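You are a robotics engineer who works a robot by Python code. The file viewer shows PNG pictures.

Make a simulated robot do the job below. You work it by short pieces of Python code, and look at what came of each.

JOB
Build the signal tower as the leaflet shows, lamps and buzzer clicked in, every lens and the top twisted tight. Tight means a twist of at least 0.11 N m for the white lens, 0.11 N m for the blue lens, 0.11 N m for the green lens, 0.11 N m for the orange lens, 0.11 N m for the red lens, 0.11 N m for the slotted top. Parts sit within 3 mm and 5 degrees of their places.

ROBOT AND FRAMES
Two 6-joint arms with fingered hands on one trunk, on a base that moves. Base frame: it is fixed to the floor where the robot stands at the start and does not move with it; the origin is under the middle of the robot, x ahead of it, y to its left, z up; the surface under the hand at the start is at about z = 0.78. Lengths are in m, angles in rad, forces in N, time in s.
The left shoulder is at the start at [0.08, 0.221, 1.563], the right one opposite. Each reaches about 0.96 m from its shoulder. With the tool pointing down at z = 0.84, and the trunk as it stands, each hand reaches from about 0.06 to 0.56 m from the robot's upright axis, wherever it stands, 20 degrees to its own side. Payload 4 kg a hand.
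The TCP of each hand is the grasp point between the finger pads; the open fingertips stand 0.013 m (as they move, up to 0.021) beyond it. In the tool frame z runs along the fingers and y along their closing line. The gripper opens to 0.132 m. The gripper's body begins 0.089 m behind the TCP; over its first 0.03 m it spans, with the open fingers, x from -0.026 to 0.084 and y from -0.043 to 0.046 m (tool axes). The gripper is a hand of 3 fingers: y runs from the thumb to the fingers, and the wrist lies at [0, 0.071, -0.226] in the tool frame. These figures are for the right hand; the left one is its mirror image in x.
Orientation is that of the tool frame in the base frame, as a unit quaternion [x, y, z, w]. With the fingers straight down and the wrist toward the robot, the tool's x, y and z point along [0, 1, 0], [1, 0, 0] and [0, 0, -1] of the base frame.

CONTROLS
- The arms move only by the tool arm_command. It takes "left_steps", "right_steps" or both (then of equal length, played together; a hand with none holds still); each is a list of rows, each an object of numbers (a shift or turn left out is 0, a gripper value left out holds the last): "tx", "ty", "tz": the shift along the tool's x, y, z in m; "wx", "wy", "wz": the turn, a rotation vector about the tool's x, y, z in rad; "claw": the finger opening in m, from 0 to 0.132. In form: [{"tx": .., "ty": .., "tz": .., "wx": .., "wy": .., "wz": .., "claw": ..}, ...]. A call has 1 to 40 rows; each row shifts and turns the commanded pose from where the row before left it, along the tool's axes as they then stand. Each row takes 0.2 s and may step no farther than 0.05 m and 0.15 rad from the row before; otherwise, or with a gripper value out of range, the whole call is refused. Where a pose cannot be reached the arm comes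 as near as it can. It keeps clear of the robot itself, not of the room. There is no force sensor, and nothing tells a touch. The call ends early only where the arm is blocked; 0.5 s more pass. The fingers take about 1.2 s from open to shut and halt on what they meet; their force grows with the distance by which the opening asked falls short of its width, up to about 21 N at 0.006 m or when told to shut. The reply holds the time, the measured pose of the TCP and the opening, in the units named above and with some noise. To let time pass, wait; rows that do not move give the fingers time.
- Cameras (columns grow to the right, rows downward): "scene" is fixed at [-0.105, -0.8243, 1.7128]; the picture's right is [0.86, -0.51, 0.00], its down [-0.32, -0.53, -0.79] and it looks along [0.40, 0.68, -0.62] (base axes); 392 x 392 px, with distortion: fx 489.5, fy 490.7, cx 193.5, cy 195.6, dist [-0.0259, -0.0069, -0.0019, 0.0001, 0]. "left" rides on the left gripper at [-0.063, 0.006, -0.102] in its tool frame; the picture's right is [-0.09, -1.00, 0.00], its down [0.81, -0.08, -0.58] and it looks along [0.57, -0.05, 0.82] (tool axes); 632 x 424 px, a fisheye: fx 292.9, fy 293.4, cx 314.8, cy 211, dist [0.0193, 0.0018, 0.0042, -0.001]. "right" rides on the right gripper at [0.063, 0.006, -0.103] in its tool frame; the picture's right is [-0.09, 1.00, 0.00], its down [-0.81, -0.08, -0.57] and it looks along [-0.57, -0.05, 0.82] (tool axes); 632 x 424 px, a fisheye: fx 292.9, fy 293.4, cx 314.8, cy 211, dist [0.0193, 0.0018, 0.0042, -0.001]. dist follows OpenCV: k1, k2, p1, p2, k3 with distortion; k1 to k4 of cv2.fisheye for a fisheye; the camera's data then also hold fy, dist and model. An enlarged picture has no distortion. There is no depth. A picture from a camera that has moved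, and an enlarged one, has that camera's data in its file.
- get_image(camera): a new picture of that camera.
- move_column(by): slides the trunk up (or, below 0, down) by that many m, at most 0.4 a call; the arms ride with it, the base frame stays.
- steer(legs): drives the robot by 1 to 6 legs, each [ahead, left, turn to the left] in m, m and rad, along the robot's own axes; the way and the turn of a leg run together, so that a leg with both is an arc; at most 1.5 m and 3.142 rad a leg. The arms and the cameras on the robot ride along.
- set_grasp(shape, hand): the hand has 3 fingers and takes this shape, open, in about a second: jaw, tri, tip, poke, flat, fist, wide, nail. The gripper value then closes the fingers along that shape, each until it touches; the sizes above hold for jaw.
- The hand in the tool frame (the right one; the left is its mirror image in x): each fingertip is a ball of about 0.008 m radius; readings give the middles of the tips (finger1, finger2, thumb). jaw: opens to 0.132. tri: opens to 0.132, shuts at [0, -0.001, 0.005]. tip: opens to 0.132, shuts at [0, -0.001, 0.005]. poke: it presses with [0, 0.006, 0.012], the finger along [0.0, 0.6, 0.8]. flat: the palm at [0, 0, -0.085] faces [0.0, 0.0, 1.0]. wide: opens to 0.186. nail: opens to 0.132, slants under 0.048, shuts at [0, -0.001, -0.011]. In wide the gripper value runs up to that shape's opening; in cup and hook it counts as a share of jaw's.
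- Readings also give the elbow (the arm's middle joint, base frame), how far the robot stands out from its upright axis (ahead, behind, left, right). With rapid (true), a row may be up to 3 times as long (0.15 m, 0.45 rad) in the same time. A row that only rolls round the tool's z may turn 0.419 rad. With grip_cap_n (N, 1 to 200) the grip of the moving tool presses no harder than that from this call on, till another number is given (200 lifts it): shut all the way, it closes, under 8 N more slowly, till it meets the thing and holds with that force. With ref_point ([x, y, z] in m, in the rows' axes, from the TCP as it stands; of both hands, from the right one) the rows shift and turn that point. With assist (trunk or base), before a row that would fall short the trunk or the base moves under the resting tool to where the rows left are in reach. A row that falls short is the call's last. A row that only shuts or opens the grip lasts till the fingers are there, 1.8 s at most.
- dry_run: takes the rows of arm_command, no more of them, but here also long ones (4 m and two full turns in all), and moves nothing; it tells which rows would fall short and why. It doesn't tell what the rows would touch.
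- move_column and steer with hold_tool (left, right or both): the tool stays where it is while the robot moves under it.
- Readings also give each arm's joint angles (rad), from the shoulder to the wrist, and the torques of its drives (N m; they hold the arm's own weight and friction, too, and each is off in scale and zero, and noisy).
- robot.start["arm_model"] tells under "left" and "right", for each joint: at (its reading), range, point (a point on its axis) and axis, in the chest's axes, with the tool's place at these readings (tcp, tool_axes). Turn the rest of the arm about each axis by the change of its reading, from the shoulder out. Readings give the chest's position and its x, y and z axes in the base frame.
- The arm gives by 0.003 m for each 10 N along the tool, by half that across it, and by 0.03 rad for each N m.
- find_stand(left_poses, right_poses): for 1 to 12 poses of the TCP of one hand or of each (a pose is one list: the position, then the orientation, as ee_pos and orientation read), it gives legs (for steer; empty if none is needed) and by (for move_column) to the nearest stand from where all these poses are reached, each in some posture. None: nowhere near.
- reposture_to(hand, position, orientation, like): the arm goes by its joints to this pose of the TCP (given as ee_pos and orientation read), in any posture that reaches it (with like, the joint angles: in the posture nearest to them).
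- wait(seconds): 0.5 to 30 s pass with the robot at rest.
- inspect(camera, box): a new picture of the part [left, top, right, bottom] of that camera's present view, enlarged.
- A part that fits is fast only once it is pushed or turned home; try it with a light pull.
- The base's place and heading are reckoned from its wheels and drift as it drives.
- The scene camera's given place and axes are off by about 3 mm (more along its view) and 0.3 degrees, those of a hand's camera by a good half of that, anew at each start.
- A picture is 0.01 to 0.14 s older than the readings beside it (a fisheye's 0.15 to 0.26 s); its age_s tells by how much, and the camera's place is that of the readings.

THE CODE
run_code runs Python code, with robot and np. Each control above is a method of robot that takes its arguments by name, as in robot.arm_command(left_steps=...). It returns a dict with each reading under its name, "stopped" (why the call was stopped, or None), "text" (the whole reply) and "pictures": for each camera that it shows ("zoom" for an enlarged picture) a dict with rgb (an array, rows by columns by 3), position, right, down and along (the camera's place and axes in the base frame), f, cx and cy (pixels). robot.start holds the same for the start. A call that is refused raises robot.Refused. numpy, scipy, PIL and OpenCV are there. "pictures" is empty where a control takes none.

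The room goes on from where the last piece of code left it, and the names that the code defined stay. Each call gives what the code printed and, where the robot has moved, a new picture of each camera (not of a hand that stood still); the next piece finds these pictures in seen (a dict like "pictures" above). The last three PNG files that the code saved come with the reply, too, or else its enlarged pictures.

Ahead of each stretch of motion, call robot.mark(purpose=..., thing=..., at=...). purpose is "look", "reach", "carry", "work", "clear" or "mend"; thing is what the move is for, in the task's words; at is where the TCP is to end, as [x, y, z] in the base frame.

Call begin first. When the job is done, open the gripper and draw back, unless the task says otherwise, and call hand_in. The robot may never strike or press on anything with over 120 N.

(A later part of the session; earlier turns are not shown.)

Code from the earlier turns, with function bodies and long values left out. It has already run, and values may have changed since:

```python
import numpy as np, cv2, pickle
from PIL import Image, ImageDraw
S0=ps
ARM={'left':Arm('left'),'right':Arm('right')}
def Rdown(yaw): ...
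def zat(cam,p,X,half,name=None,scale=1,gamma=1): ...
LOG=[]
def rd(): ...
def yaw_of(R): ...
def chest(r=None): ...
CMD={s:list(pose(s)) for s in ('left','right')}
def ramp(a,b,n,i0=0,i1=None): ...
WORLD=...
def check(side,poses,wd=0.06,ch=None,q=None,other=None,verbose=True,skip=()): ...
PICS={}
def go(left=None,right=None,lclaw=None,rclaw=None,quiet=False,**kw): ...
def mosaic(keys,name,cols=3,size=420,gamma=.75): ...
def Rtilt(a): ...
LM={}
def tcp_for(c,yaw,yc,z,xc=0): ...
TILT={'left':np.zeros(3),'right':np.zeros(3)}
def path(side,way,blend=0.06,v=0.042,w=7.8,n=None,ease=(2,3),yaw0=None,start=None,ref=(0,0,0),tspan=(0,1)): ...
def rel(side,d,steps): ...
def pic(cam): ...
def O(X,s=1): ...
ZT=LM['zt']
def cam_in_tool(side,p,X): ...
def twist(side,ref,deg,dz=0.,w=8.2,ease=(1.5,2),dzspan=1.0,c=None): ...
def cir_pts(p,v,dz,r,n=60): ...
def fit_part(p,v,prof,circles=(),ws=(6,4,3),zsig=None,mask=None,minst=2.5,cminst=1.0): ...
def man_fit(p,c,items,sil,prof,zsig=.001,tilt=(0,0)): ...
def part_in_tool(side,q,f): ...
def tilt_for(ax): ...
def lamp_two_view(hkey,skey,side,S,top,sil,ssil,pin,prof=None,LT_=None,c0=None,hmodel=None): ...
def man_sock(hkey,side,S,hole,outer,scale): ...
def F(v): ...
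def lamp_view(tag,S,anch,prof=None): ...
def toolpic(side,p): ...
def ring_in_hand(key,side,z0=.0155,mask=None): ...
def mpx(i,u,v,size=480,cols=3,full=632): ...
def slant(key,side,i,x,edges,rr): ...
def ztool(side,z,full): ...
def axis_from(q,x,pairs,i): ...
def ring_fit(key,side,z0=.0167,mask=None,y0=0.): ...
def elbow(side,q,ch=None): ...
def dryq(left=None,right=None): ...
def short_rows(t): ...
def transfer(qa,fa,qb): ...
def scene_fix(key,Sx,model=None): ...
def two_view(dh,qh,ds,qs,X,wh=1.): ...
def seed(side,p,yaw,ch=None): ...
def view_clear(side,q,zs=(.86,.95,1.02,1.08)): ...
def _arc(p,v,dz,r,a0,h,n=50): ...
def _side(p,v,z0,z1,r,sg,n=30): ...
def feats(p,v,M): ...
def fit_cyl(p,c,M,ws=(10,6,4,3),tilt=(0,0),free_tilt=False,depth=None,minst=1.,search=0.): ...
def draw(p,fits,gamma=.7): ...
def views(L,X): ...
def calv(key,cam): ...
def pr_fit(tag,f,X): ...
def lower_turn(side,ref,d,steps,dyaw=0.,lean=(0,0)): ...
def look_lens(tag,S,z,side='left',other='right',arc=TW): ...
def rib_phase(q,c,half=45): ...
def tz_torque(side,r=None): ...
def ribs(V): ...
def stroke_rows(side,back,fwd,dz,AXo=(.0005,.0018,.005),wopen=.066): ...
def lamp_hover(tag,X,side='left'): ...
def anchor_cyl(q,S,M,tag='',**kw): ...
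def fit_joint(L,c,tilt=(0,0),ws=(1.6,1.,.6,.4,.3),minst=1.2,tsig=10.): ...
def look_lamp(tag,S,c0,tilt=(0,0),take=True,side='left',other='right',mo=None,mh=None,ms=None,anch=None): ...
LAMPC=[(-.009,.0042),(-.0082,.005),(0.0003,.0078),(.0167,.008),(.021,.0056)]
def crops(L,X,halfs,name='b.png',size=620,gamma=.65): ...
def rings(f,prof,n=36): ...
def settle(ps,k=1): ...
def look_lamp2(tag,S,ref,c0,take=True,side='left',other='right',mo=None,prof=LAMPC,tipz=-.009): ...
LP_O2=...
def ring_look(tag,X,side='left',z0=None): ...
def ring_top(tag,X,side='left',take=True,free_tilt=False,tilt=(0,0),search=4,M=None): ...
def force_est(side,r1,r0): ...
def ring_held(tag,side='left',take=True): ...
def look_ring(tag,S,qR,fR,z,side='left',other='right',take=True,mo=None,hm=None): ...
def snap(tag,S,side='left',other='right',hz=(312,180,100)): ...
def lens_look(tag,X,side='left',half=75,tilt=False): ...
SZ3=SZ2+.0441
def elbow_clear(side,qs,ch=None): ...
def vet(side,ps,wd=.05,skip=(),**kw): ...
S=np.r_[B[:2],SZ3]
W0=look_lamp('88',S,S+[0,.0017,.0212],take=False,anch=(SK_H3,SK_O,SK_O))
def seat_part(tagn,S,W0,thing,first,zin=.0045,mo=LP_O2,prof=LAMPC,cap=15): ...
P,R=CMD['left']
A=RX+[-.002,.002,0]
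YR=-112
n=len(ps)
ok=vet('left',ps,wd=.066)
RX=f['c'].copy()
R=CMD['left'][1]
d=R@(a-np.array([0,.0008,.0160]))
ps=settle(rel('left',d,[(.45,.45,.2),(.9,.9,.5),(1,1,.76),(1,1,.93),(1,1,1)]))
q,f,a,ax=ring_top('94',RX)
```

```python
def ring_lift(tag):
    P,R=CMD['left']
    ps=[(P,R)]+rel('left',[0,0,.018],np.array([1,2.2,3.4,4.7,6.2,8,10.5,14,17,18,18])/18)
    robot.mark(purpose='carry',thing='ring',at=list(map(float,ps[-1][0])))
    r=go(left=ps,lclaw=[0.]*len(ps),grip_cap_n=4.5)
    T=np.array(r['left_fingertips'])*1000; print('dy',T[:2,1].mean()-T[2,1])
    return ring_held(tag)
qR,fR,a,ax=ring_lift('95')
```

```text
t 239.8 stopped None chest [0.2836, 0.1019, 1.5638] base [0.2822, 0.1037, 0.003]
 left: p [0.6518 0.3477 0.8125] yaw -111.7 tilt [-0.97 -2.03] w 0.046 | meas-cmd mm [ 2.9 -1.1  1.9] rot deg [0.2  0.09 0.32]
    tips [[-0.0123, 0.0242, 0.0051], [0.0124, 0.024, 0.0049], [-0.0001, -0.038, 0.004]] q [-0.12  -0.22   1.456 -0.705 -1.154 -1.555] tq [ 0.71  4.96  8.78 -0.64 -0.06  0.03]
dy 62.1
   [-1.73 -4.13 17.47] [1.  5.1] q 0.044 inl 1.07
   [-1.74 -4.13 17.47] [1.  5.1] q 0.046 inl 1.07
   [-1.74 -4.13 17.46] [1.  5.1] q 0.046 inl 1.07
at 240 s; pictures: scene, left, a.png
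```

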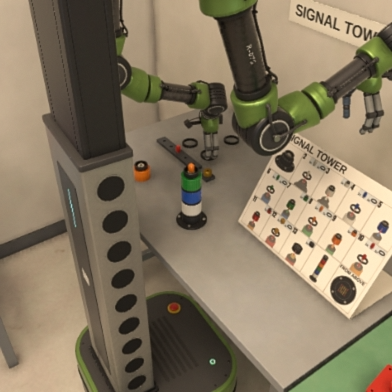

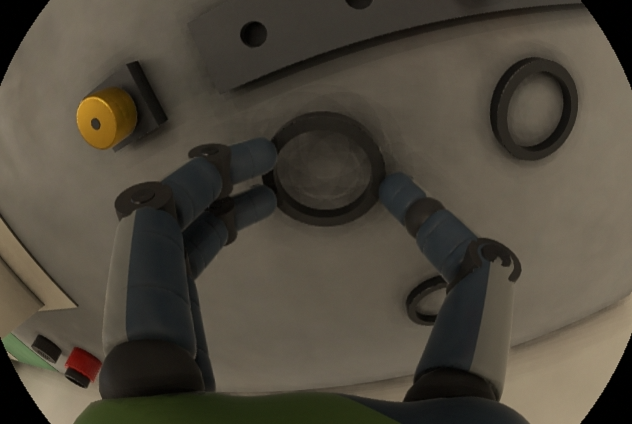

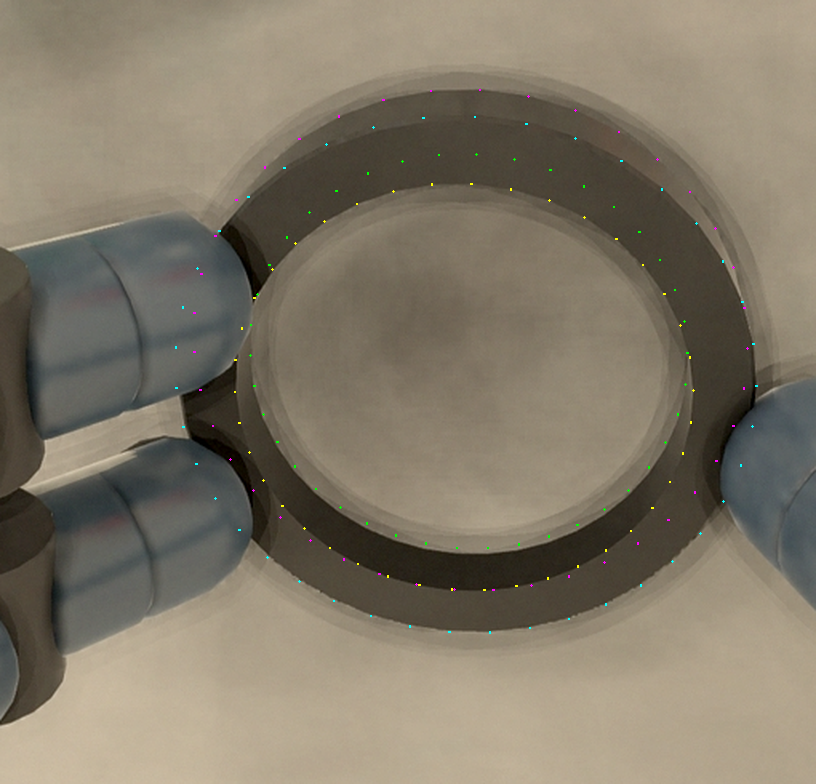

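```python
REFR=a.copy(); TILT['left']=tilt_for(ax)+np.radians([-.3,0,0]); P,R=CMD['left']; c0=P+R@REFR; A=S+[-.002,.0012,-.0015]
for YT in (-164,-168,-173):
    way=[(c0[0]-.005,c0[1]-.008,c0[2]+.06,-116),(.535,.205,SZ3+.038,-152),(A[0],A[1],A[2]+.037,YT),(A[0],A[1],A[2]+.0095,YT)]
    ps=settle(path('left',way,blend=[.04,.06,.012],ref=REFR,ease=(3,5),v=.04)); ok=vet('left',ps)
    if ok: break
print([np.round((p+R@REFR-A)*1000).tolist() for p,R in ps[-9:]])
if ok:
    robot.mark(purpose='carry',thing='ring',at=list(map(float,ps[-1][0])))
    r=go(left=ps,grip_cap_n=4.5); T=np.array(r['left_fingertips'])*1000; print('dy',T[:2,1].mean()-T[2,1])
    U=look_ring('96',S,qR,fR,.0095)
```

```text
left: n=16 ikerr 0.0000 margin 0.215 (5, 11) maxdq 0.19 qend [-1.45 -0.43  2.12 -0.61 -1.74 -1.49] {'buz': (0.046, 'finger', 0), 'bar1': (0.022, 'finger', 0), 'bar2': (0.046, 'finger', 0), 'tower': (-0.009, 'finger', 13)}
   elbow (0.067, 3) dry True 
[[109.0, 107.0, 24.0], [84.0, 79.0, 36.0], [55.0, 52.0, 38.0], [29.0, 28.0, 38.0], [9.0, 9.0, 37.0], [0.0, 0.0, 25.0], [0.0, 0.0, 13.0], [0.0, 0.0, 9.0], [0.0, 0.0, 9.0]]
t 243.1 stopped None chest [0.2832, 0.1019, 1.5638] base [0.2822, 0.1037, 0.003]
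 left: p [0.4374 0.1086 0.9788] yaw -164.0 tilt [-5.18 -2.12] w 0.0459 | meas-cmd mm [ 3.4 -1.2  1.7] rot deg [0.3  0.23 0.01]
    tips [[-0.0123, 0.0242, 0.0051], [0.0124, 0.024, 0.0049], [-0.0001, -0.038, 0.004]] q [-1.457 -0.415  2.112 -0.609 -1.763 -1.494] tq [ 1.07  0.1   9.29 -0.42 -0.02  0.06]
dy 62.1
  anchor hand [ 1.37  0.44 -0.05] lean [0. 0.] q 0.088 n 148 inl 0.88
  anchor scene [ 1.25 -0.83 -0.12] lean [0. 0.] q 0.077 n 150 inl 0.86
  anchor other [-0.07 -1.12 -0.91] lean [0. 0.] q 0.069 n 154 inl 0.93
  carried over [ 0.21 -2.32  9.4 ] lean [ 0.5 -0.2] q 0.000 n 0 inl 0.00
  other [-1.32 -1.01 10.83] lean [ 0.5 -0.2] q 0.272 n 161 inl 0.46
  scene [-0.26  0.03  9.35] lean [ 0.5 -0.2] q 0.218 n 153 inl 0.47
views mm [-0.44 -1.45 11.16] miss [0.16, 0.42, 0.93]
crop (108, 25, 606, 523) 1.245
crop (107, 86, 311, 290) 3.039
crop (173, 138, 489, 454) 1.962
at 243 s; pictures: scene, left, b.png
```

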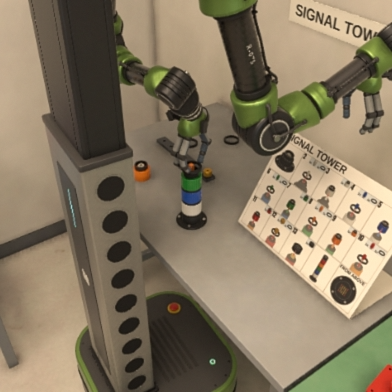

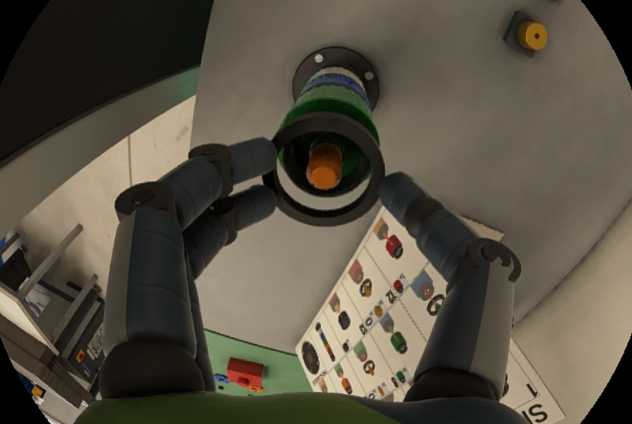

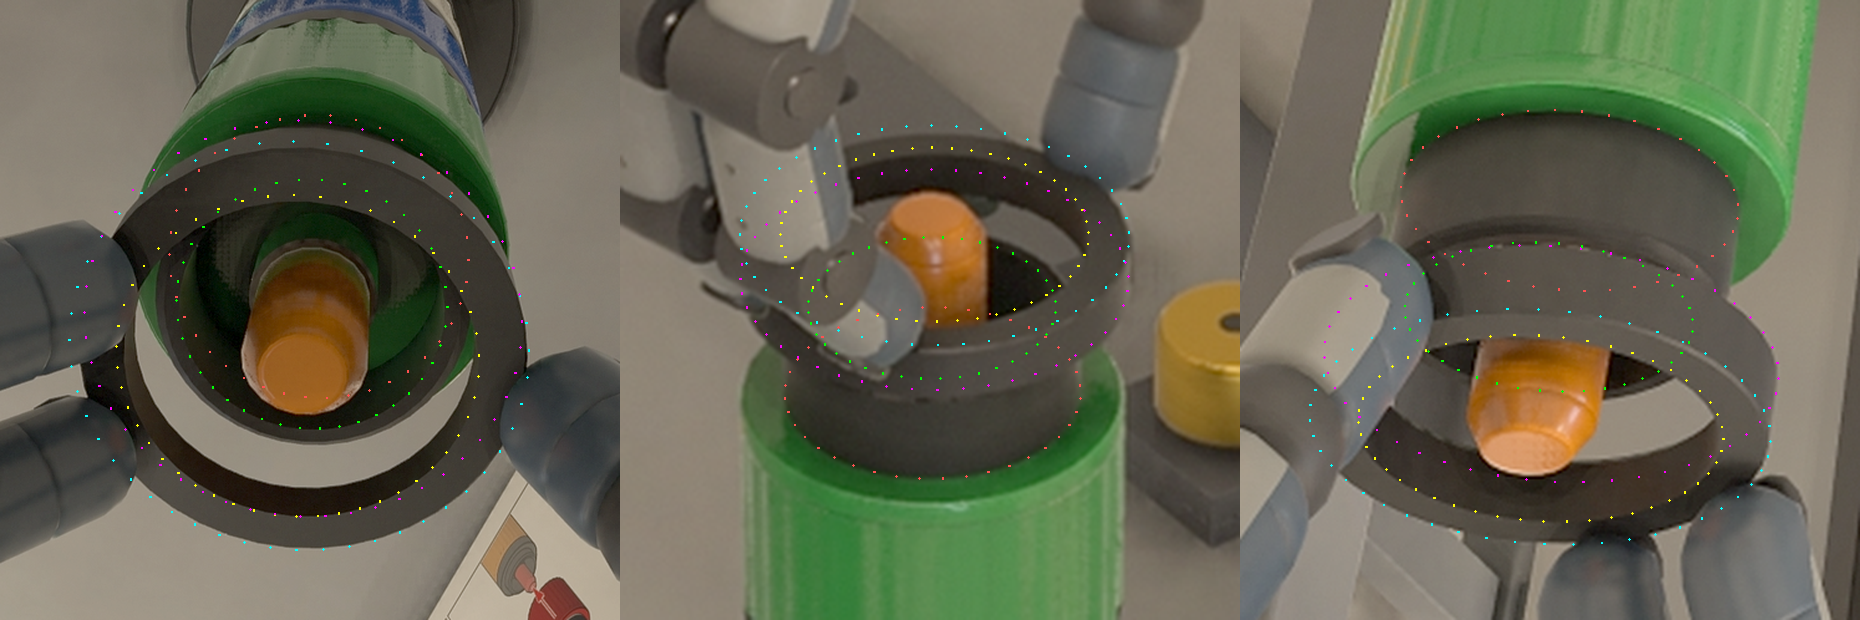

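```python
d=np.array([-.0002,-.0016,.0103]); dz=-(d[2]+.010-.003)
steps=[(.6,.6,.04),(1,1,.14),(1,1,.28),(1,1,.45),(1,1,.65),(1,1,.86),(1,1,1)]
ps=settle(rel('left',[-d[0],-d[1],dz],steps))
robot.mark(purpose='carry',thing='ring',at=list(map(float,ps[-1][0])))
r=go(left=ps,grip_cap_n=4.5); T=np.array(r['left_fingertips'])*1000; print('dy',T[:2,1].mean()-T[2,1])
snap('97',S)
```

```text
t 244.9 stopped None chest [0.2832, 0.1018, 1.5638] base [0.2822, 0.1037, 0.003]
 left: p [0.4366 0.11   0.9614] yaw -164.0 tilt [-5.09 -2.19] w 0.0458 | meas-cmd mm [ 2.4 -1.4  1.6] rot deg [0.24 0.14 0.02]
    tips [[-0.0123, 0.0242, 0.0051], [0.0124, 0.024, 0.0049], [-0.0001, -0.038, 0.004]] q [-1.459 -0.422  2.066 -0.604 -1.719 -1.463] tq [ 0.93 -0.31  8.64 -0.47 -0.01  0.03]
dy 62.1
at 245 s; pictures: scene, left, a.png
```

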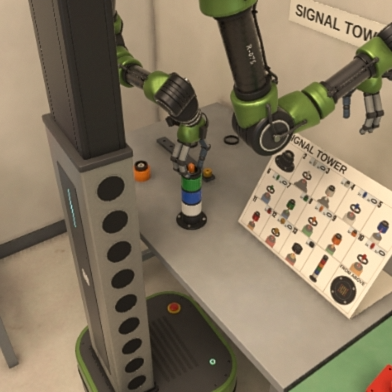

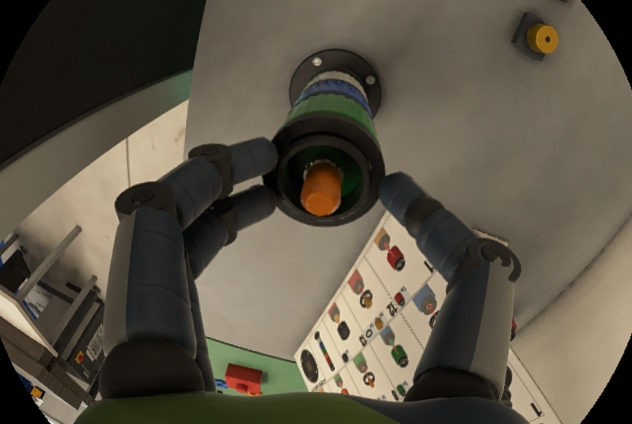

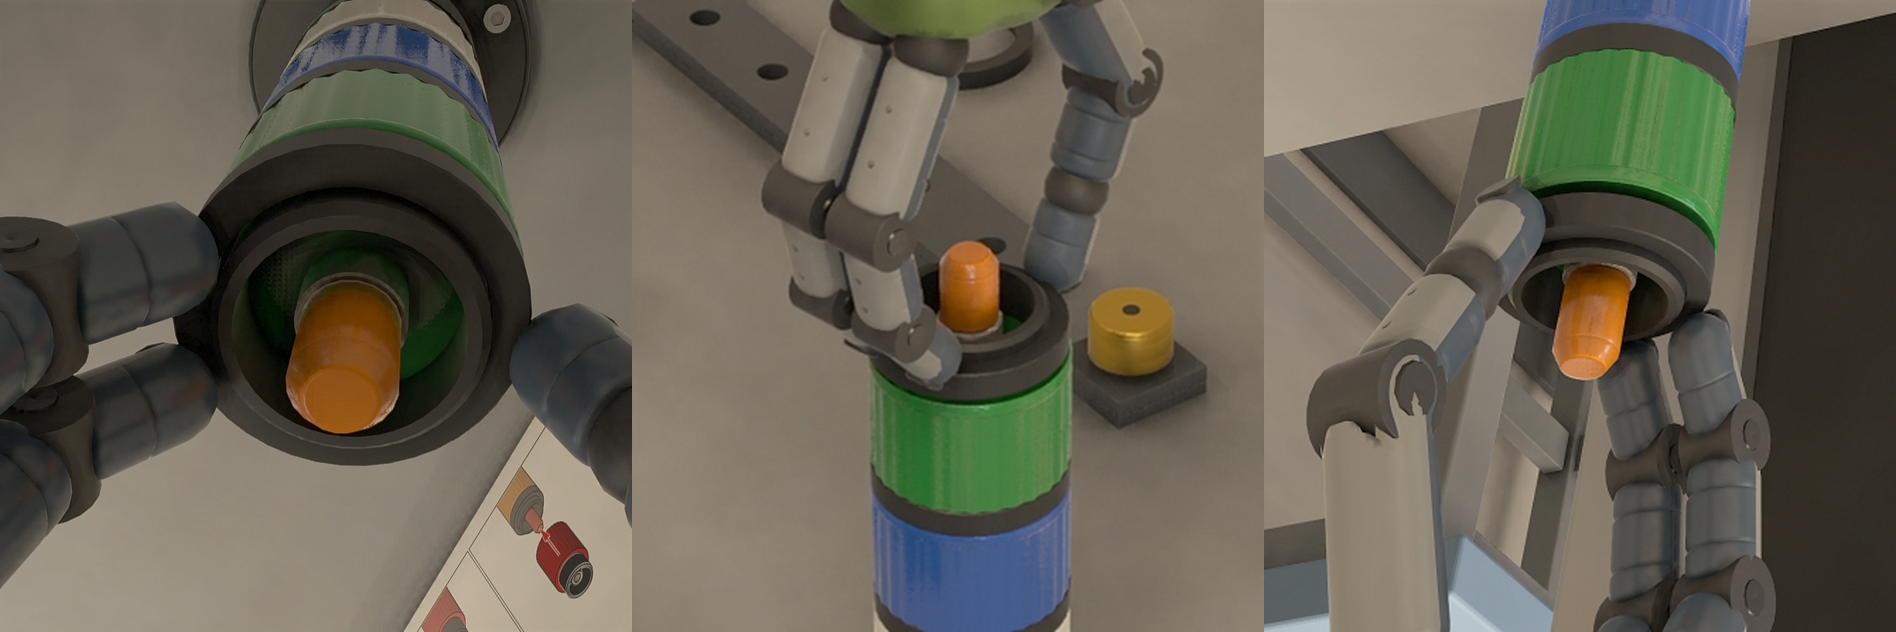

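```python
G=np.r_[O(LM['orange'])[:2],ZT+.046]; print(G,ARM['left'].rng)
TILT['left']=np.zeros(3)
def seed2(side,p,R,ch=None):
    ch=ch or chest(); a=ARM[side]; w=np.array(p)+R@[0,.071,-.226]-ch[0]; sh=a.P[0]; az=np.arctan2(w[1]-sh[1],w[0]-sh[0]); sg=1 if side=='left' else -1
    y=yaw_of(R); rl=(y-np.degrees(az)+180)%360-180; q=np.array([az*sg,0.,1.4,0,-1.9,0]); W0_=w.copy()
    for k in np.linspace(0,rl,10):
        Rk=Rdown(np.degrees(az)+k); q,e=a.ik(W0_-Rk@[0,.071,-.226],Rk,q,clip=False)
    return a.ik(np.array(p)-ch[0],R,q,clip=False)[0]
for yaw in range(-100,-19,10):
    out=[]
    for z in (.806,.868,.90):
        p=np.r_[G[:2],z]; q=seed2('left',p,Rdown(yaw)); out.append((round(float(ARM['left'].margin(q).min()),2),elbow_clear('left',[q])[0]))
    print(yaw,out,q.round(2))
```

```text
[0.4107 0.3775 0.8246] [[-1.8675  1.8675]
 [-1.1519  2.1642]
 [ 0.0349  2.5656]
 [-2.8623  2.8623]
 [-2.0071  2.0071]
 [-3.002   3.002 ]]
-100 [(0.43, 0.092), (0.33, 0.1), (0.29, 0.104)] [-0.31 -0.87  2.04 -0.71 -1.36 -1.21]
-90 [(0.46, 0.079), (0.36, 0.086), (0.32, 0.088)] [-0.26 -0.84  2.04 -0.67 -1.45 -1.14]
-80 [(0.48, 0.064), (0.39, 0.069), (0.34, 0.071)] [-0.19 -0.81  2.03 -0.64 -1.53 -1.07]
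-70 [(0.5, 0.048), (0.41, 0.051), (0.37, 0.052)] [-0.12 -0.78  2.02 -0.61 -1.6  -1.01]
-60 [(0.53, 0.033), (0.4, 0.034), (0.34, 0.034)] [-0.05 -0.75  2.02 -0.57 -1.67 -0.94]
-50 [(0.47, 0.018), (0.34, 0.017), (0.27, 0.016)] [ 0.03 -0.73  2.01 -0.54 -1.73 -0.87]
-40 [(0.42, 0.004), (0.28, 0.001), (0.21, -0.001)] [ 0.11 -0.7   2.   -0.5  -1.79 -0.8 ]
-30 [(0.37, -0.008), (0.23, -0.014), (0.16, -0.017)] [ 0.19 -0.68  1.99 -0.45 -1.85 -0.72]
-20 [(0.33, -0.018), (0.18, -0.028), (0.11, -0.031)] [ 0.28 -0.66  1.99 -0.41 -1.9  -0.64]
at 245 s; pictures: none, as the robot has not moved
```

```python
P,R=CMD['left']; A=G+[-.002,.001,0]; C={}
for YO in (-150,-135,-120,-105):
    ps=[(P,R)]*2+settle(path('left',[(P[0]+.002,P[1]+.003,SZ3+.021+.038,-164),(.445,.23,SZ3+.021+.025,(-164+YO)/2),tcp_for(A,YO,.0015,.868)],blend=[.014,.08],ease=(2,4),tspan=(.1,.6)))
    print(YO); C[YO]=(vet('left',ps,wd=.07),ps); qs=check('left',ps,verbose=False); check('left',[(ps[-1][0]-[0,0,.062],ps[-1][1])],wd=.07,q=qs[-1],skip=('orange',))
```

```text
-150
left: n=15 ikerr 0.0000 margin -0.260 (1, 10) maxdq 1.28 qend [-1.11 -0.96  1.93 -0.77 -1.16 -1.11] {'orange': (0.027, 'finger', 13), 'tower': (0.002, 'finger', 1)}
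   elbow (0.196, 0) dry False left hand would fall short: row 12, 13 (row 12: joint 1 at its end (1 is at the shoulder); short by 0.024 m and 0.017 rad; another posture of the arm reaches th
left: n=1 ikerr 0.0000 margin 0.304 (2, 0) maxdq 0.24 qend [-1.11 -0.85  1.69 -0.82 -1.07 -1.01] {}
-135
left: n=15 ikerr 0.0000 margin 0.195 (5, 4) maxdq 0.34 qend [-1.49 -0.93  1.93 -0.51 -1.51 -0.69] {'orange': (0.027, 'finger', 13), 'tower': (0.002, 'finger', 1)}
   elbow (0.196, 0) dry True 
left: n=1 ikerr 0.0000 margin 0.335 (2, 0) maxdq 0.24 qend [-1.49 -0.82  1.69 -0.52 -1.4  -0.63] {}
-120
left: n=15 ikerr 0.0000 margin 0.159 (5, 5) maxdq 0.45 qend [-0.1  -0.88  1.93 -0.83 -0.92 -1.51] {'orange': (0.027, 'finger', 14), 'tower': (0.002, 'finger', 1)}
   elbow (0.051, 13) dry True 
left: n=1 ikerr 0.0000 margin 0.379 (2, 0) maxdq 0.24 qend [-0.11 -0.77  1.69 -0.91 -0.84 -1.37] {}
-105
left: n=16 ikerr 0.0000 margin 0.092 (5, 7) maxdq 0.28 qend [-0.27 -0.84  1.93 -0.75 -1.21 -1.24] {'orange': (0.027, 'finger', 15), 'tower': (0.002, 'finger', 1)}
   elbow (0.09, 14) dry True 
left: n=1 ikerr 0.0000 margin 0.413 (2, 0) maxdq 0.24 qend [-0.27 -0.74  1.69 -0.8  -1.11 -1.13] {}
at 245 s; pictures: scene
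```

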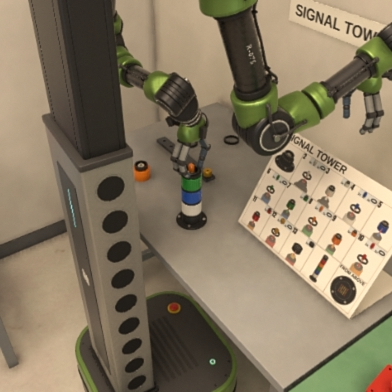

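```python
YO=-100
ps=[(P,R)]*2+settle(path('left',[(P[0]+.002,P[1]+.003,SZ3+.021+.038,-164),(.455,.24,SZ3+.021+.015,-138),tcp_for(A,YO,.0015,.868)],blend=[.014,.08],ease=(2,4),tspan=(.1,.6)))
ok=vet('left',ps,wd=.07); print([np.round((p-G)*1000).tolist() for p,R_ in ps[-6:]])
if ok:
    robot.mark(purpose='reach',thing='orange lens',at=list(map(float,ps[-1][0])))
    r=go(left=ps,lclaw=[.07]*len(ps))
    q,f,a,ax=lens_look('98',G)
    PICS['s98']=zat('scene',S0,S,32); pf=pic('right'); PICS['o98']=zat('right',pf,S,36)
    mosaic([draw(q,[f]),'s98','o98'],'a.png',cols=3,size=632)
```

```text
left: n=16 ikerr 0.0000 margin 0.176 (5, 5) maxdq 0.25 qend [-0.26 -0.83  1.93 -0.73 -1.27 -1.2 ] {'orange': (0.027, 'finger', 15), 'tower': (0.002, 'finger', 1)}
   elbow (0.087, 14) dry True 
[[16.0, -51.0, 89.0], [8.0, -28.0, 69.0], [3.0, -11.0, 55.0], [-1.0, -1.0, 46.0], [-2.0, 2.0, 43.0], [-2.0, 2.0, 43.0]]
t 249.4 stopped None chest [0.2844, 0.1026, 1.5624] base [0.2822, 0.1037, 0.003]
 left: p [0.4116 0.3793 0.8709] yaw -100.1 tilt [-0.21  0.25] w 0.0697 | meas-cmd mm [ 2.6 -0.7  2.9] rot deg [ 0.25  0.21 -0.1 ]
    tips [[-0.0114, 0.0419, 0.0045], [0.0119, 0.0427, 0.0058], [0.0, -0.0446, 0.0035]] q [-0.389 -0.827  1.937 -0.702 -1.356 -1.112] tq [  0.3  -11.06   7.18  -0.65  -0.26   0.1 ]
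  lens [1.14 0.24 0.85] lean [0. 0.] q 0.035 n 197 inl 1.10
  in tool [ 0.1  0.7 44.8] [-0.4 -0.4]
at 249 s; pictures: scene, left, a.png
```

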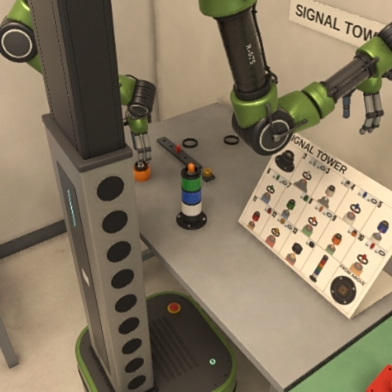

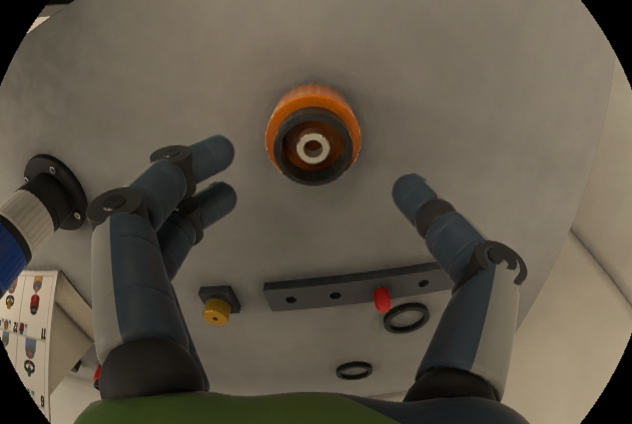

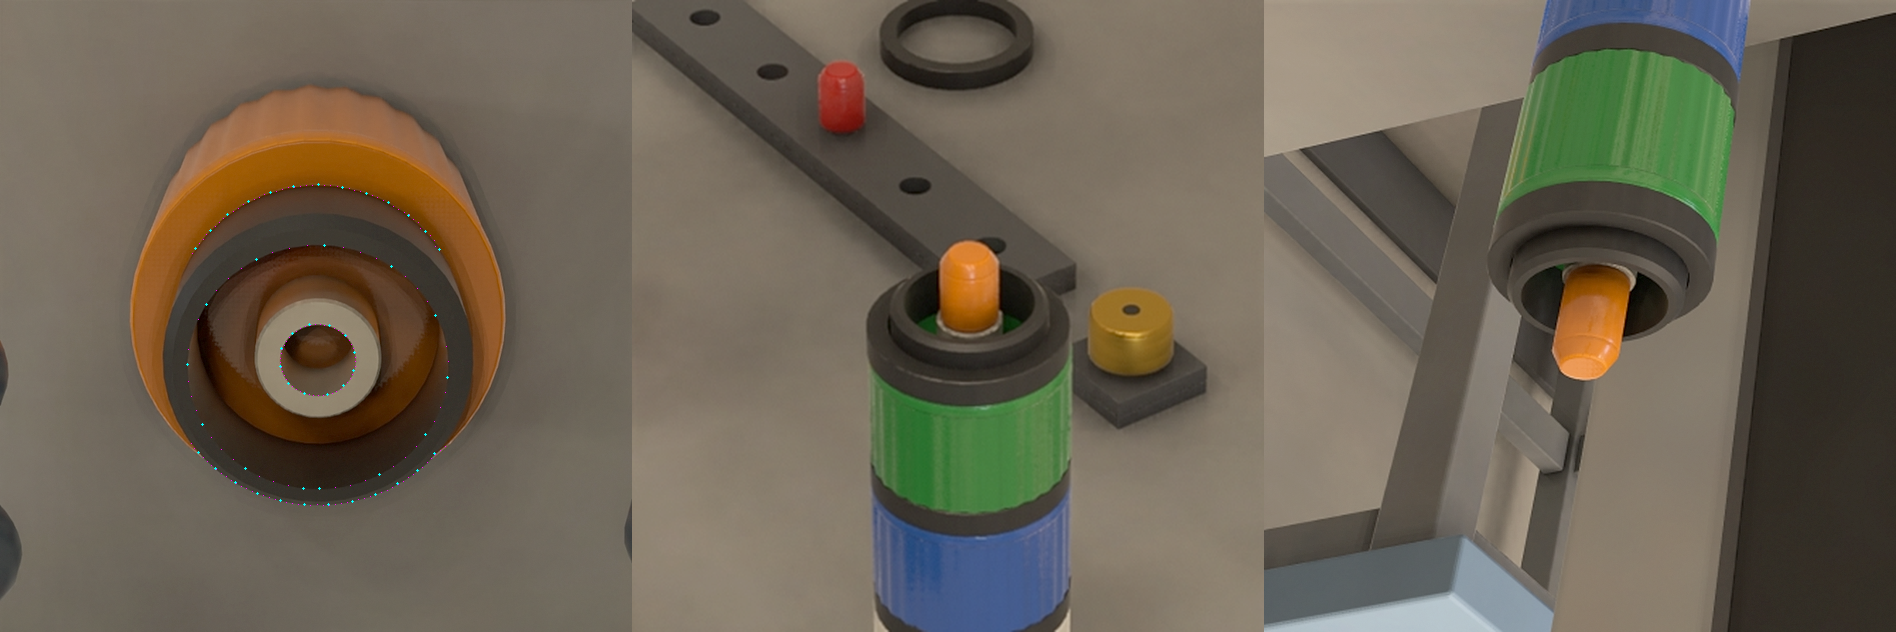

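```python
R=CMD['left'][1]; d=R@(a-np.array([.0005,.0016,-.0203])); print(d)
ps=rel('left',d,[(.4,.4,.15),(.9,.9,.42),(1,1,.7),(1,1,.9),(1,1,1),(1,1,1),(1,1,1)])
ok=vet('left',ps,wd=.07,skip=('orange',))
if ok:
    robot.mark(purpose='reach',thing='orange lens',at=list(map(float,ps[-1][0])))
    r=go(left=ps,lclaw=[None]*5+[.063,0.],grip_cap_n=8)
    q,f,a,ax=lens_look('99',G,half=100,tilt=True); REFL=a-ax*.046; print(REFL); mosaic([draw(q,[f])],'a.png',cols=1,size=632)
    P,R=CMD['left']; c0=P+R@REFL; TILT['left']=tilt_for(ax)+np.radians([-.2,0,0]); A=S+[-.0015,.0008,-.001]
    for yw,ye in ((-157,-148),(-160,-151),(-164,-154)):
        way=[(c0[0]+.002,c0[1]-.002,ZT+.05,-102),(.455,.24,SZ3+.03,-140),(A[0],A[1],A[2]+.038,yw),(A[0],A[1],A[2]+.010,ye)]
        ps=settle(path('left',way,blend=[.025,.06,.012],ref=REFL,ease=(2,5),v=.042))
        qs=check('left',ps,wd=.056,verbose=False); ok=vet('left',ps,wd=.056,skip=('orange',))
        if ok and min(ARM['left'].margin(q).min() for q in qs)>.05: break
    print([np.round((p+R@REFL-A)*1000).tolist() for p,R in ps[-9:]])
```

```text
[-0.0003  0.001  -0.0651]
left: n=7 ikerr 0.0000 margin 0.335 (2, 0) maxdq 0.12 qend [-0.26 -0.73  1.68 -0.77 -1.16 -1.09] {}
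   elbow (0.08, 4) dry True 
t 252.3 stopped None chest [0.2844, 0.1024, 1.5624] base [0.2822, 0.1037, 0.003]
 left: p [0.4107 0.3801 0.805 ] yaw -100.1 tilt [-0.21  0.25] w 0.0497 | meas-cmd mm [ 2.  -0.9  2.1] rot deg [ 0.25  0.21 -0.1 ]
    tips [[-0.012, 0.0327, 0.0045], [0.013, 0.0347, 0.0054], [0.0, -0.0331, 0.0044]] q [-0.384 -0.726  1.686 -0.731 -1.243 -1.014] tq [ 0.98 -8.72  6.51 -0.55 -0.29  0.08]
  lens [ 1.5  -1.09  0.72] lean [ 0.4 -0.4] q 0.032 n 192 inl 1.08
  in tool [  0.4   1.6 -20. ] [0.1 0.1]
[0.0004 0.0016 0.026 ]
left: n=15 ikerr 0.0000 margin 0.014 (5, 13) maxdq 0.39 qend [-1.5  -0.37  2.09 -0.67 -1.99 -1.27] {'tower': (0.003, 'finger', 14)}
   elbow (0.083, 0) dry True 
left: n=15 ikerr 0.0000 margin 0.044 (5, 13) maxdq 0.39 qend [-1.51 -0.38  2.09 -0.67 -1.96 -1.31] {'tower': (0.003, 'finger', 14)}
   elbow (0.083, 0) dry True 
left: n=15 ikerr 0.0000 margin 0.075 (5, 13) maxdq 0.40 qend [-1.51 -0.39  2.1  -0.68 -1.93 -1.35] {'tower': (0.003, 'finger', 14)}
   elbow (0.083, 0) dry True 
[[14.0, 133.0, 19.0], [14.0, 97.0, 32.0], [8.0, 56.0, 35.0], [3.0, 19.0, 37.0], [0.0, 0.0, 29.0], [0.0, 0.0, 19.0], [0.0, 0.0, 12.0], [0.0, 0.0, 10.0], [0.0, 0.0, 10.0]]
at 252 s; pictures: scene, left, a.png
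```

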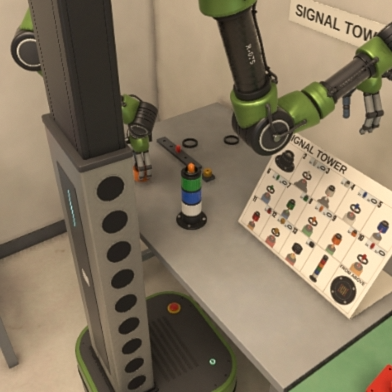

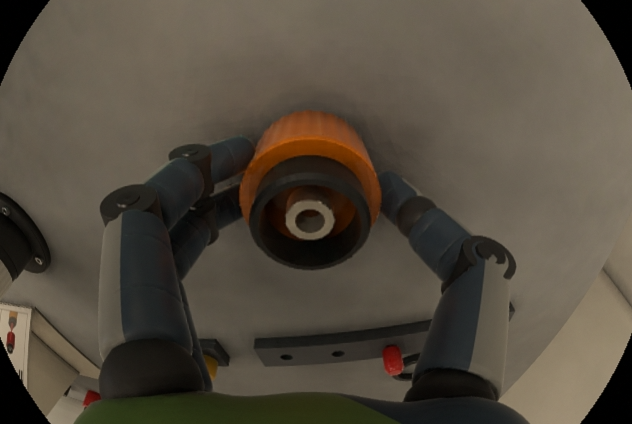

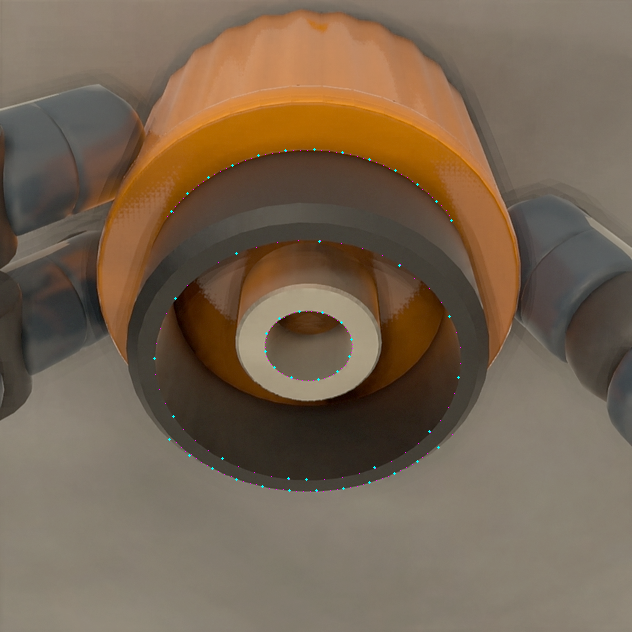

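```python
robot.mark(purpose='carry',thing='orange lens',at=list(map(float,ps[-1][0])))
r=go(left=ps,grip_cap_n=8); WORLD['cyl'].pop('orange',None)
V=look_lens('100',S,.056)
```

```text
t 255.8 stopped None chest [0.285, 0.1022, 1.5639] base [0.2822, 0.1037, 0.003]
 left: p [0.4413 0.1106 0.9861] yaw -153.8 tilt [-0.16 -0.04] w 0.0491 | meas-cmd mm [ 3.5 -2.  -0.3] rot deg [ 0.18 -0.03  0.24]
    tips [[-0.012, 0.0327, 0.0045], [0.013, 0.0347, 0.0054], [0.0, -0.0331, 0.0044]] q [-1.511 -0.368  2.087 -0.686 -1.939 -1.351] tq [ 1.13  2.17  8.91 -0.58 -0.15  0.18]
  tl [ 0.54 -0.91  0.46] lean [0. 0.] q 0.083 n 50 inl 1.00
  ll [ 1.95 -3.76 55.21] lean [ 0.  -0.4] q 0.035 n 194 inl 1.09
  tr [-0.47 -0.99 -0.12] lean [0. 0.] q 0.071 n 110 inl 1.00
  lr [-0.96 -2.37 55.29] lean [ 0.8 -0.7] q 0.130 n 215 inl 0.68
  ts [ 1.21 -0.74 -0.03] lean [0. 0.] q 0.105 n 101 inl 0.64
  ls [ 2.5  -2.26 54.96] lean [0. 0.] q 0.083 n 50 inl 1.00
views mm [ 0.9  -2.16 55.9 ] miss [0.1, 0.16, 0.36]
  in tool [  0.9   2.1 -19.9]
at 256 s; pictures: scene, left, a.png
```

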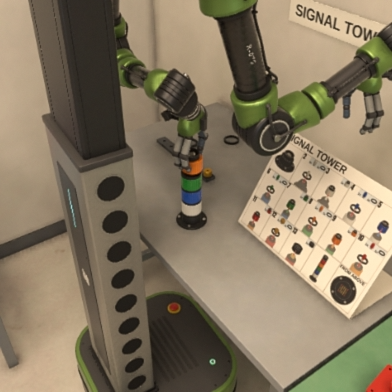

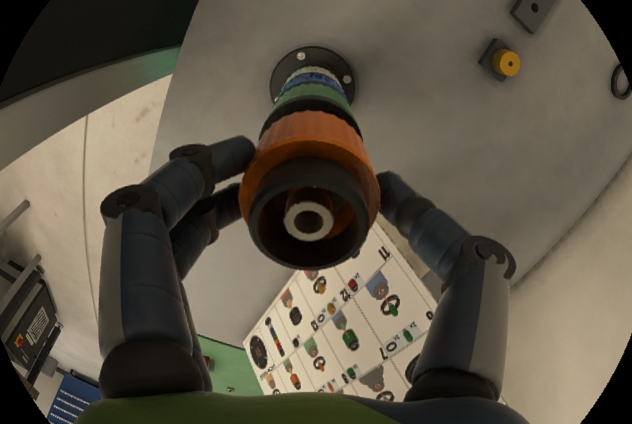

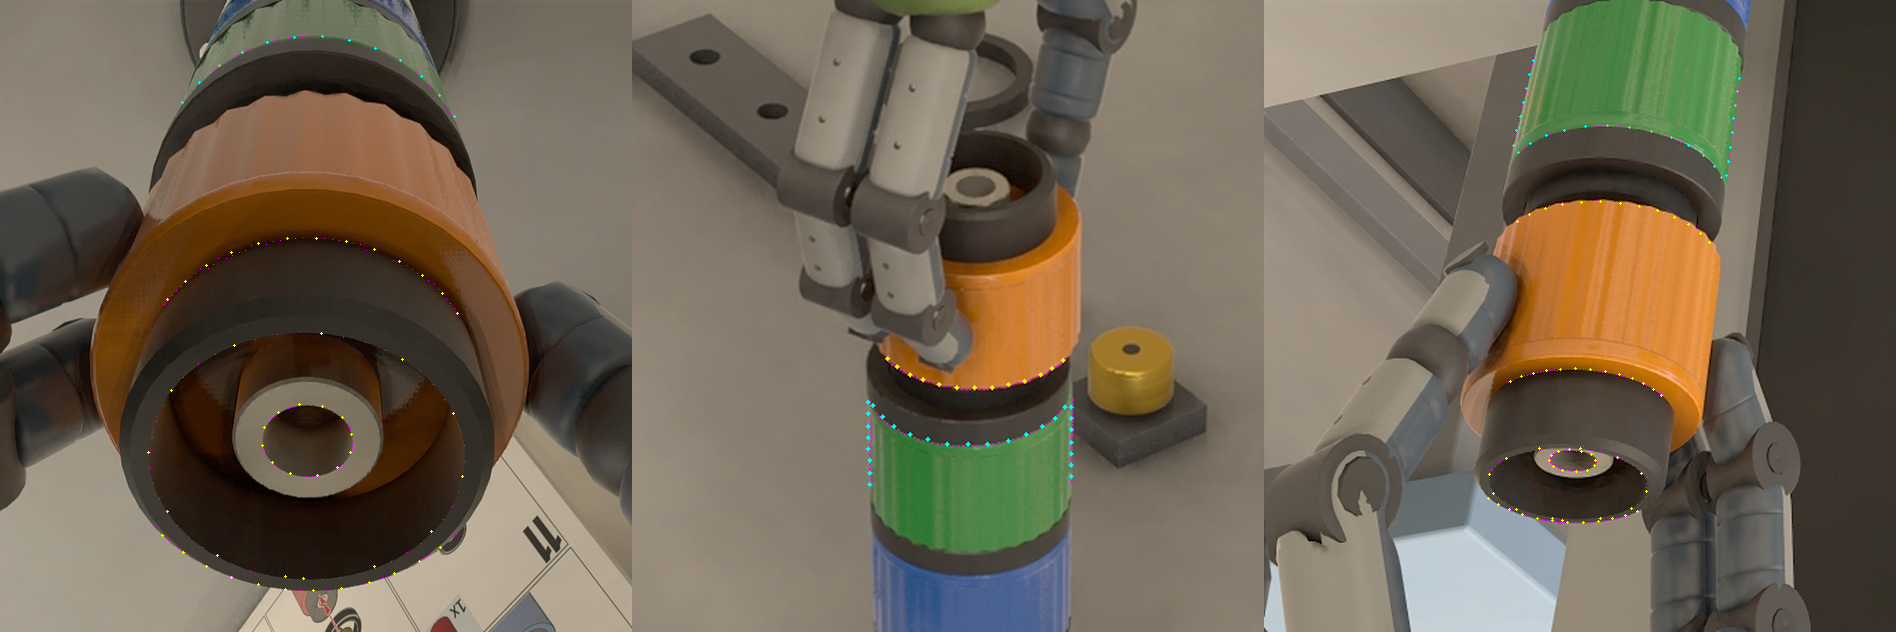

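```python
d=V['d']
ps=settle(lower_turn('left',REFL,[-.00075,.0018,-(d[2]-.0460)],[(.7,.7,.06),(1,1,.25),(1,1,.52),(1,1,.8),(1,1,1)],dyaw=3,lean=(-.2,.4)))
ok=vet('left',ps,skip=('tower',))
if ok:
    robot.mark(purpose='carry',thing='orange lens',at=list(map(float,ps[-1][0])))
    r=go(left=ps,grip_cap_n=8); V=look_lens('101',S,.0468); ribs(V)
    if abs(V['d'][2]-.0469)<.0009 and np.hypot(*V['d'][:2])<.0015:
        AX=np.r_[cam_in_tool('left',V['ql'],V['ll']['c']-Rtilt(V['ll']['tilt'])@[0,0,.026])[:2],.005]; print('AX',AX)
        ps=settle(twist('left',AX,-92,dz=-.0015)); ok=vet('left',ps,wd=.056,skip=('tower',))
        if ok:
            robot.mark(purpose='work',thing='orange lens',at=list(map(float,ps[-1][0])))
            r=go(left=ps,grip_cap_n=8); V=look_lens('102',S,.0452); ribs(V); print(tz_torque('left'))
```

```text
left: n=6 ikerr 0.0000 margin 0.057 (5, 1) maxdq 0.04 qend [-1.51 -0.39  2.07 -0.67 -1.93 -1.28] {}
   elbow (0.187, 0) dry True 
t 257.3 stopped None chest [0.2853, 0.1026, 1.5639] base [0.2822, 0.1037, 0.003]
 left: p [0.4398 0.1111 0.9777] yaw -150.9 tilt [-0.19 -0.55] w 0.0491 | meas-cmd mm [ 2.9 -3.6  1.3] rot deg [0.06 0.24 0.07]
    tips [[-0.012, 0.0327, 0.0045], [0.0123, 0.0335, 0.0049], [0.0, -0.0331, 0.0044]] q [-1.51  -0.372  2.063 -0.668 -1.943 -1.286] tq [ 1.03  1.26 10.29 -0.54 -0.01  0.18]
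  tl [ 1.3  -0.07  0.36] lean [0. 0.] q 0.089 n 45 inl 0.82
  ll [ 1.4  -1.4  45.65] lean [-0.  -0.2] q 0.030 n 192 inl 1.08
  tr [-0.36 -0.74 -0.07] lean [0. 0.] q 0.071 n 110 inl 1.00
  lr [-0.23 -0.75 46.43] lean [0.1 0. ] q 0.074 n 240 inl 0.77
  ts [ 1.23 -0.75 -0.02] lean [0. 0.] q 0.109 n 101 inl 0.65
  ls [ 0.92 -0.97 46.23] lean [0. 0.] q 0.090 n 50 inl 1.00
views mm [-0.27 -0.22 46.45] miss [0.35, 0.38, 0.19]
  in tool [  1.    2.1 -20. ]
  ribs: in hand 4.37 (amp 0.23) | in the room by hand cam 6.56, by other cam 6.42 (amp 0.22)
AX [0.0007 0.0018 0.005 ]
left: n=14 ikerr 0.0000 margin 0.084 (6, 12) maxdq 0.22 qend [-1.27 -0.63  2.2  -0.13 -0.89 -2.92] {}
   elbow (0.189, 0) dry True 
t 260.5 stopped None chest [0.2848, 0.1019, 1.5627] base [0.2822, 0.1037, 0.003]
 left: p [0.4433 0.1092 0.9763] yaw 117.2 tilt [-0.61  0.09] w 0.049 | meas-cmd mm [ 6.1 -2.5  1.4] rot deg [ 0.11 -0.    0.18]
    tips [[-0.012, 0.0327, 0.0045], [0.0123, 0.0335, 0.0049], [0.0, -0.0331, 0.0044]] q [-1.269 -0.613  2.201 -0.134 -0.911 -2.918] tq [-0.14 -2.05 10.65  0.03  0.49  0.18]
  tl [ 2.75 -0.29 -1.18] lean [0. 0.] q 0.091 n 50 inl 0.96
  ll [ 2.29 -0.54 44.49] lean [-0.3 -0.1] q 0.032 n 195 inl 1.10
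  tr [-0.4  -0.82 -0.07] lean [0. 0.] q 0.071 n 110 inl 1.00
  lr [-0.25 -0.81 44.82] lean [0.2 0.1] q 0.072 n 240 inl 0.79
  ts [ 1.21 -0.74 -0.03] lean [0. 0.] q 0.110 n 104 inl 0.69
  ls [ 1.   -0.85 44.86] lean [0. 0.] q 0.101 n 50 inl 1.00
views mm [-0.36 -0.14 45.06] miss [0.5, 0.48, 0.14]
  in tool [  1.1   1.9 -19.4]
  ribs: in hand 4.65 (amp 0.21) | in the room by hand cam 10.60, by other cam 10.84 (amp 0.18)
(array([0.03, 0.49, 0.18]), array([ 0.03,  0.14, -0.77]))
at 261 s; pictures: scene, left, a.png
```

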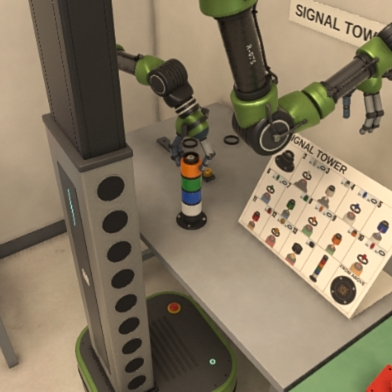

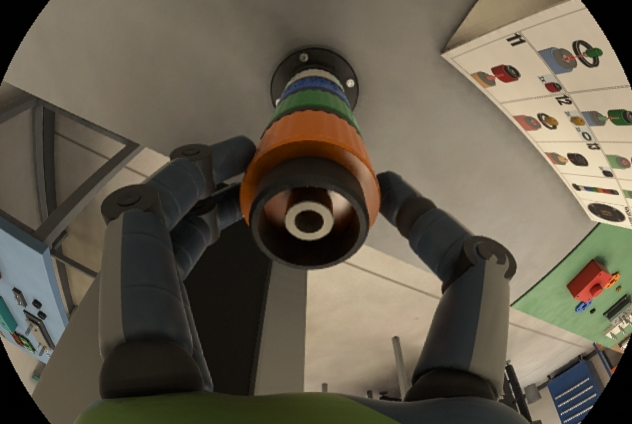

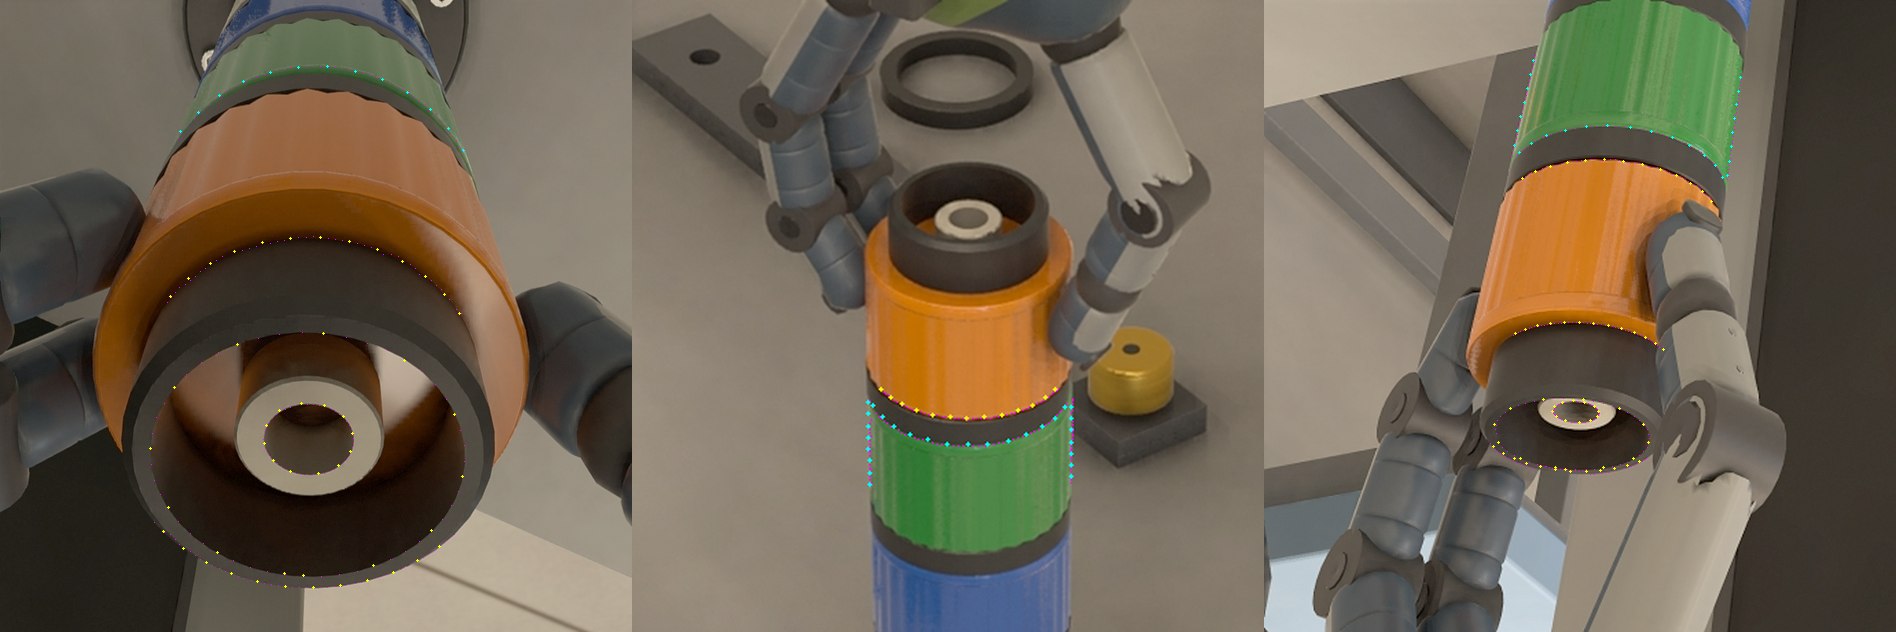

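```python
AXo=np.array([.0007,.0018,.005])
ps,cl=stroke_rows('left',86,79,-.0011,AXo); ps=settle(ps); cl=cl+[0.]; ok=vet('left',ps,wd=.066,skip=('tower',))
if ok:
    robot.mark(purpose='work',thing='orange lens',at=list(map(float,ps[-1][0])))
    r=go(left=ps,lclaw=cl,grip_cap_n=8)
    V=look_lens('103',S,.0442); ribs(V); print(tz_torque('left'))
    r=go(left=settle(twist('left',AXo,-6.,w=4)),grip_cap_n=8)
    V=look_lens('104',S,.0442); ribs(V); print(tz_torque('left'))
```

```text
left: n=27 ikerr 0.0000 margin 0.077 (6, 0) maxdq 0.25 qend [-1.32 -0.62  2.2  -0.26 -0.92 -2.71] {}
   elbow (0.193, 12) dry True 
t 268.0 stopped None chest [0.2858, 0.1022, 1.5633] base [0.2823, 0.1038, 0.003]
 left: p [0.4437 0.1128 0.975 ] yaw 124.8 tilt [-0.29  0.15] w 0.0485 | meas-cmd mm [6.4 0.9 1.2] rot deg [ 0.25 -0.32  0.8 ]
    tips [[-0.0123, 0.0316, 0.005], [0.0122, 0.0338, 0.005], [0.0, -0.0331, 0.0044]] q [-1.314 -0.613  2.197 -0.276 -0.941 -2.7  ] tq [-0.3  -3.21 11.17  1.35  0.55  0.45]
  tl [ 2.03 -0.62 -0.67] lean [0. 0.] q 0.088 n 46 inl 0.84
  ll [ 1.2  -0.95 43.32] lean [-0.4 -0.2] q 0.030 n 198 inl 1.11
  tr [ 0.59 -0.25 -1.21] lean [0. 0.] q 0.002 n 109 inl 0.99
  lr [ 0.67 -0.29 42.5 ] lean [-0.   0.1] q 0.072 n 205 inl 0.69
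  ts [ 1.13 -0.82 -0.18] lean [0. 0.] q 0.113 n 103 inl 0.69
  ls [ 0.86 -0.92 43.66] lean [0. 0.] q 0.104 n 50 inl 0.98
views mm [-0.43 -0.09 43.87] miss [0.45, 0.42, 0.14]
  in tool [  4.3   1.8 -19.2]
  ribs: in hand 3.62 (amp 0.23) | in the room by hand cam 5.47, by other cam 6.10 (amp 0.21)
(array([1.35, 0.55, 0.45]), array([ 0.02,  0.27, -0.77]))
t 269.2 stopped None chest [0.2836, 0.1013, 1.563] base [0.2821, 0.1036, 0.003]
 left: p [0.4408 0.1108 0.9757] yaw 118.5 tilt [-0.19 -0.17] w 0.0487 | meas-cmd mm [ 3.6 -1.   1.9] rot deg [-0.13 -0.42  0.49]
    tips [[-0.0123, 0.032, 0.005], [0.0115, 0.0327, 0.0046], [0.0, -0.0331, 0.0044]] q [-1.274 -0.618  2.199 -0.161 -0.901 -2.882] tq [ 1.36 -4.07  9.72  0.48  0.36  0.1 ]
  tl [ 1.41  0.54 -0.77] lean [0. 0.] q 0.097 n 49 inl 0.98
  ll [ 0.98  0.31 43.7 ] lean [-0.2 -0.1] q 0.030 n 191 inl 1.08
  tr [ 1.06  0.3  -1.51] lean [0. 0.] q 0.001 n 110 inl 1.00
  lr [ 1.15  0.34 42.24] lean [0.1 0.1] q 0.072 n 236 inl 0.75
  ts [ 1.17 -0.83 -0.17] lean [0. 0.] q 0.108 n 103 inl 0.68
  ls [ 0.85 -0.92 43.65] lean [0. 0.] q 0.100 n 50 inl 0.98
views mm [-0.36 -0.12 43.91] miss [0.45, 0.44, 0.06]
  in tool [  1.9   1.7 -18.8]
  ribs: in hand 9.51 (amp 0.23) | in the room by hand cam 5.63, by other cam 5.94 (amp 0.21)
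(array([0.48, 0.36, 0.1 ]), array([ 0.01,  0.16, -0.77]))
at 269 s; pictures: scene, a.png
```

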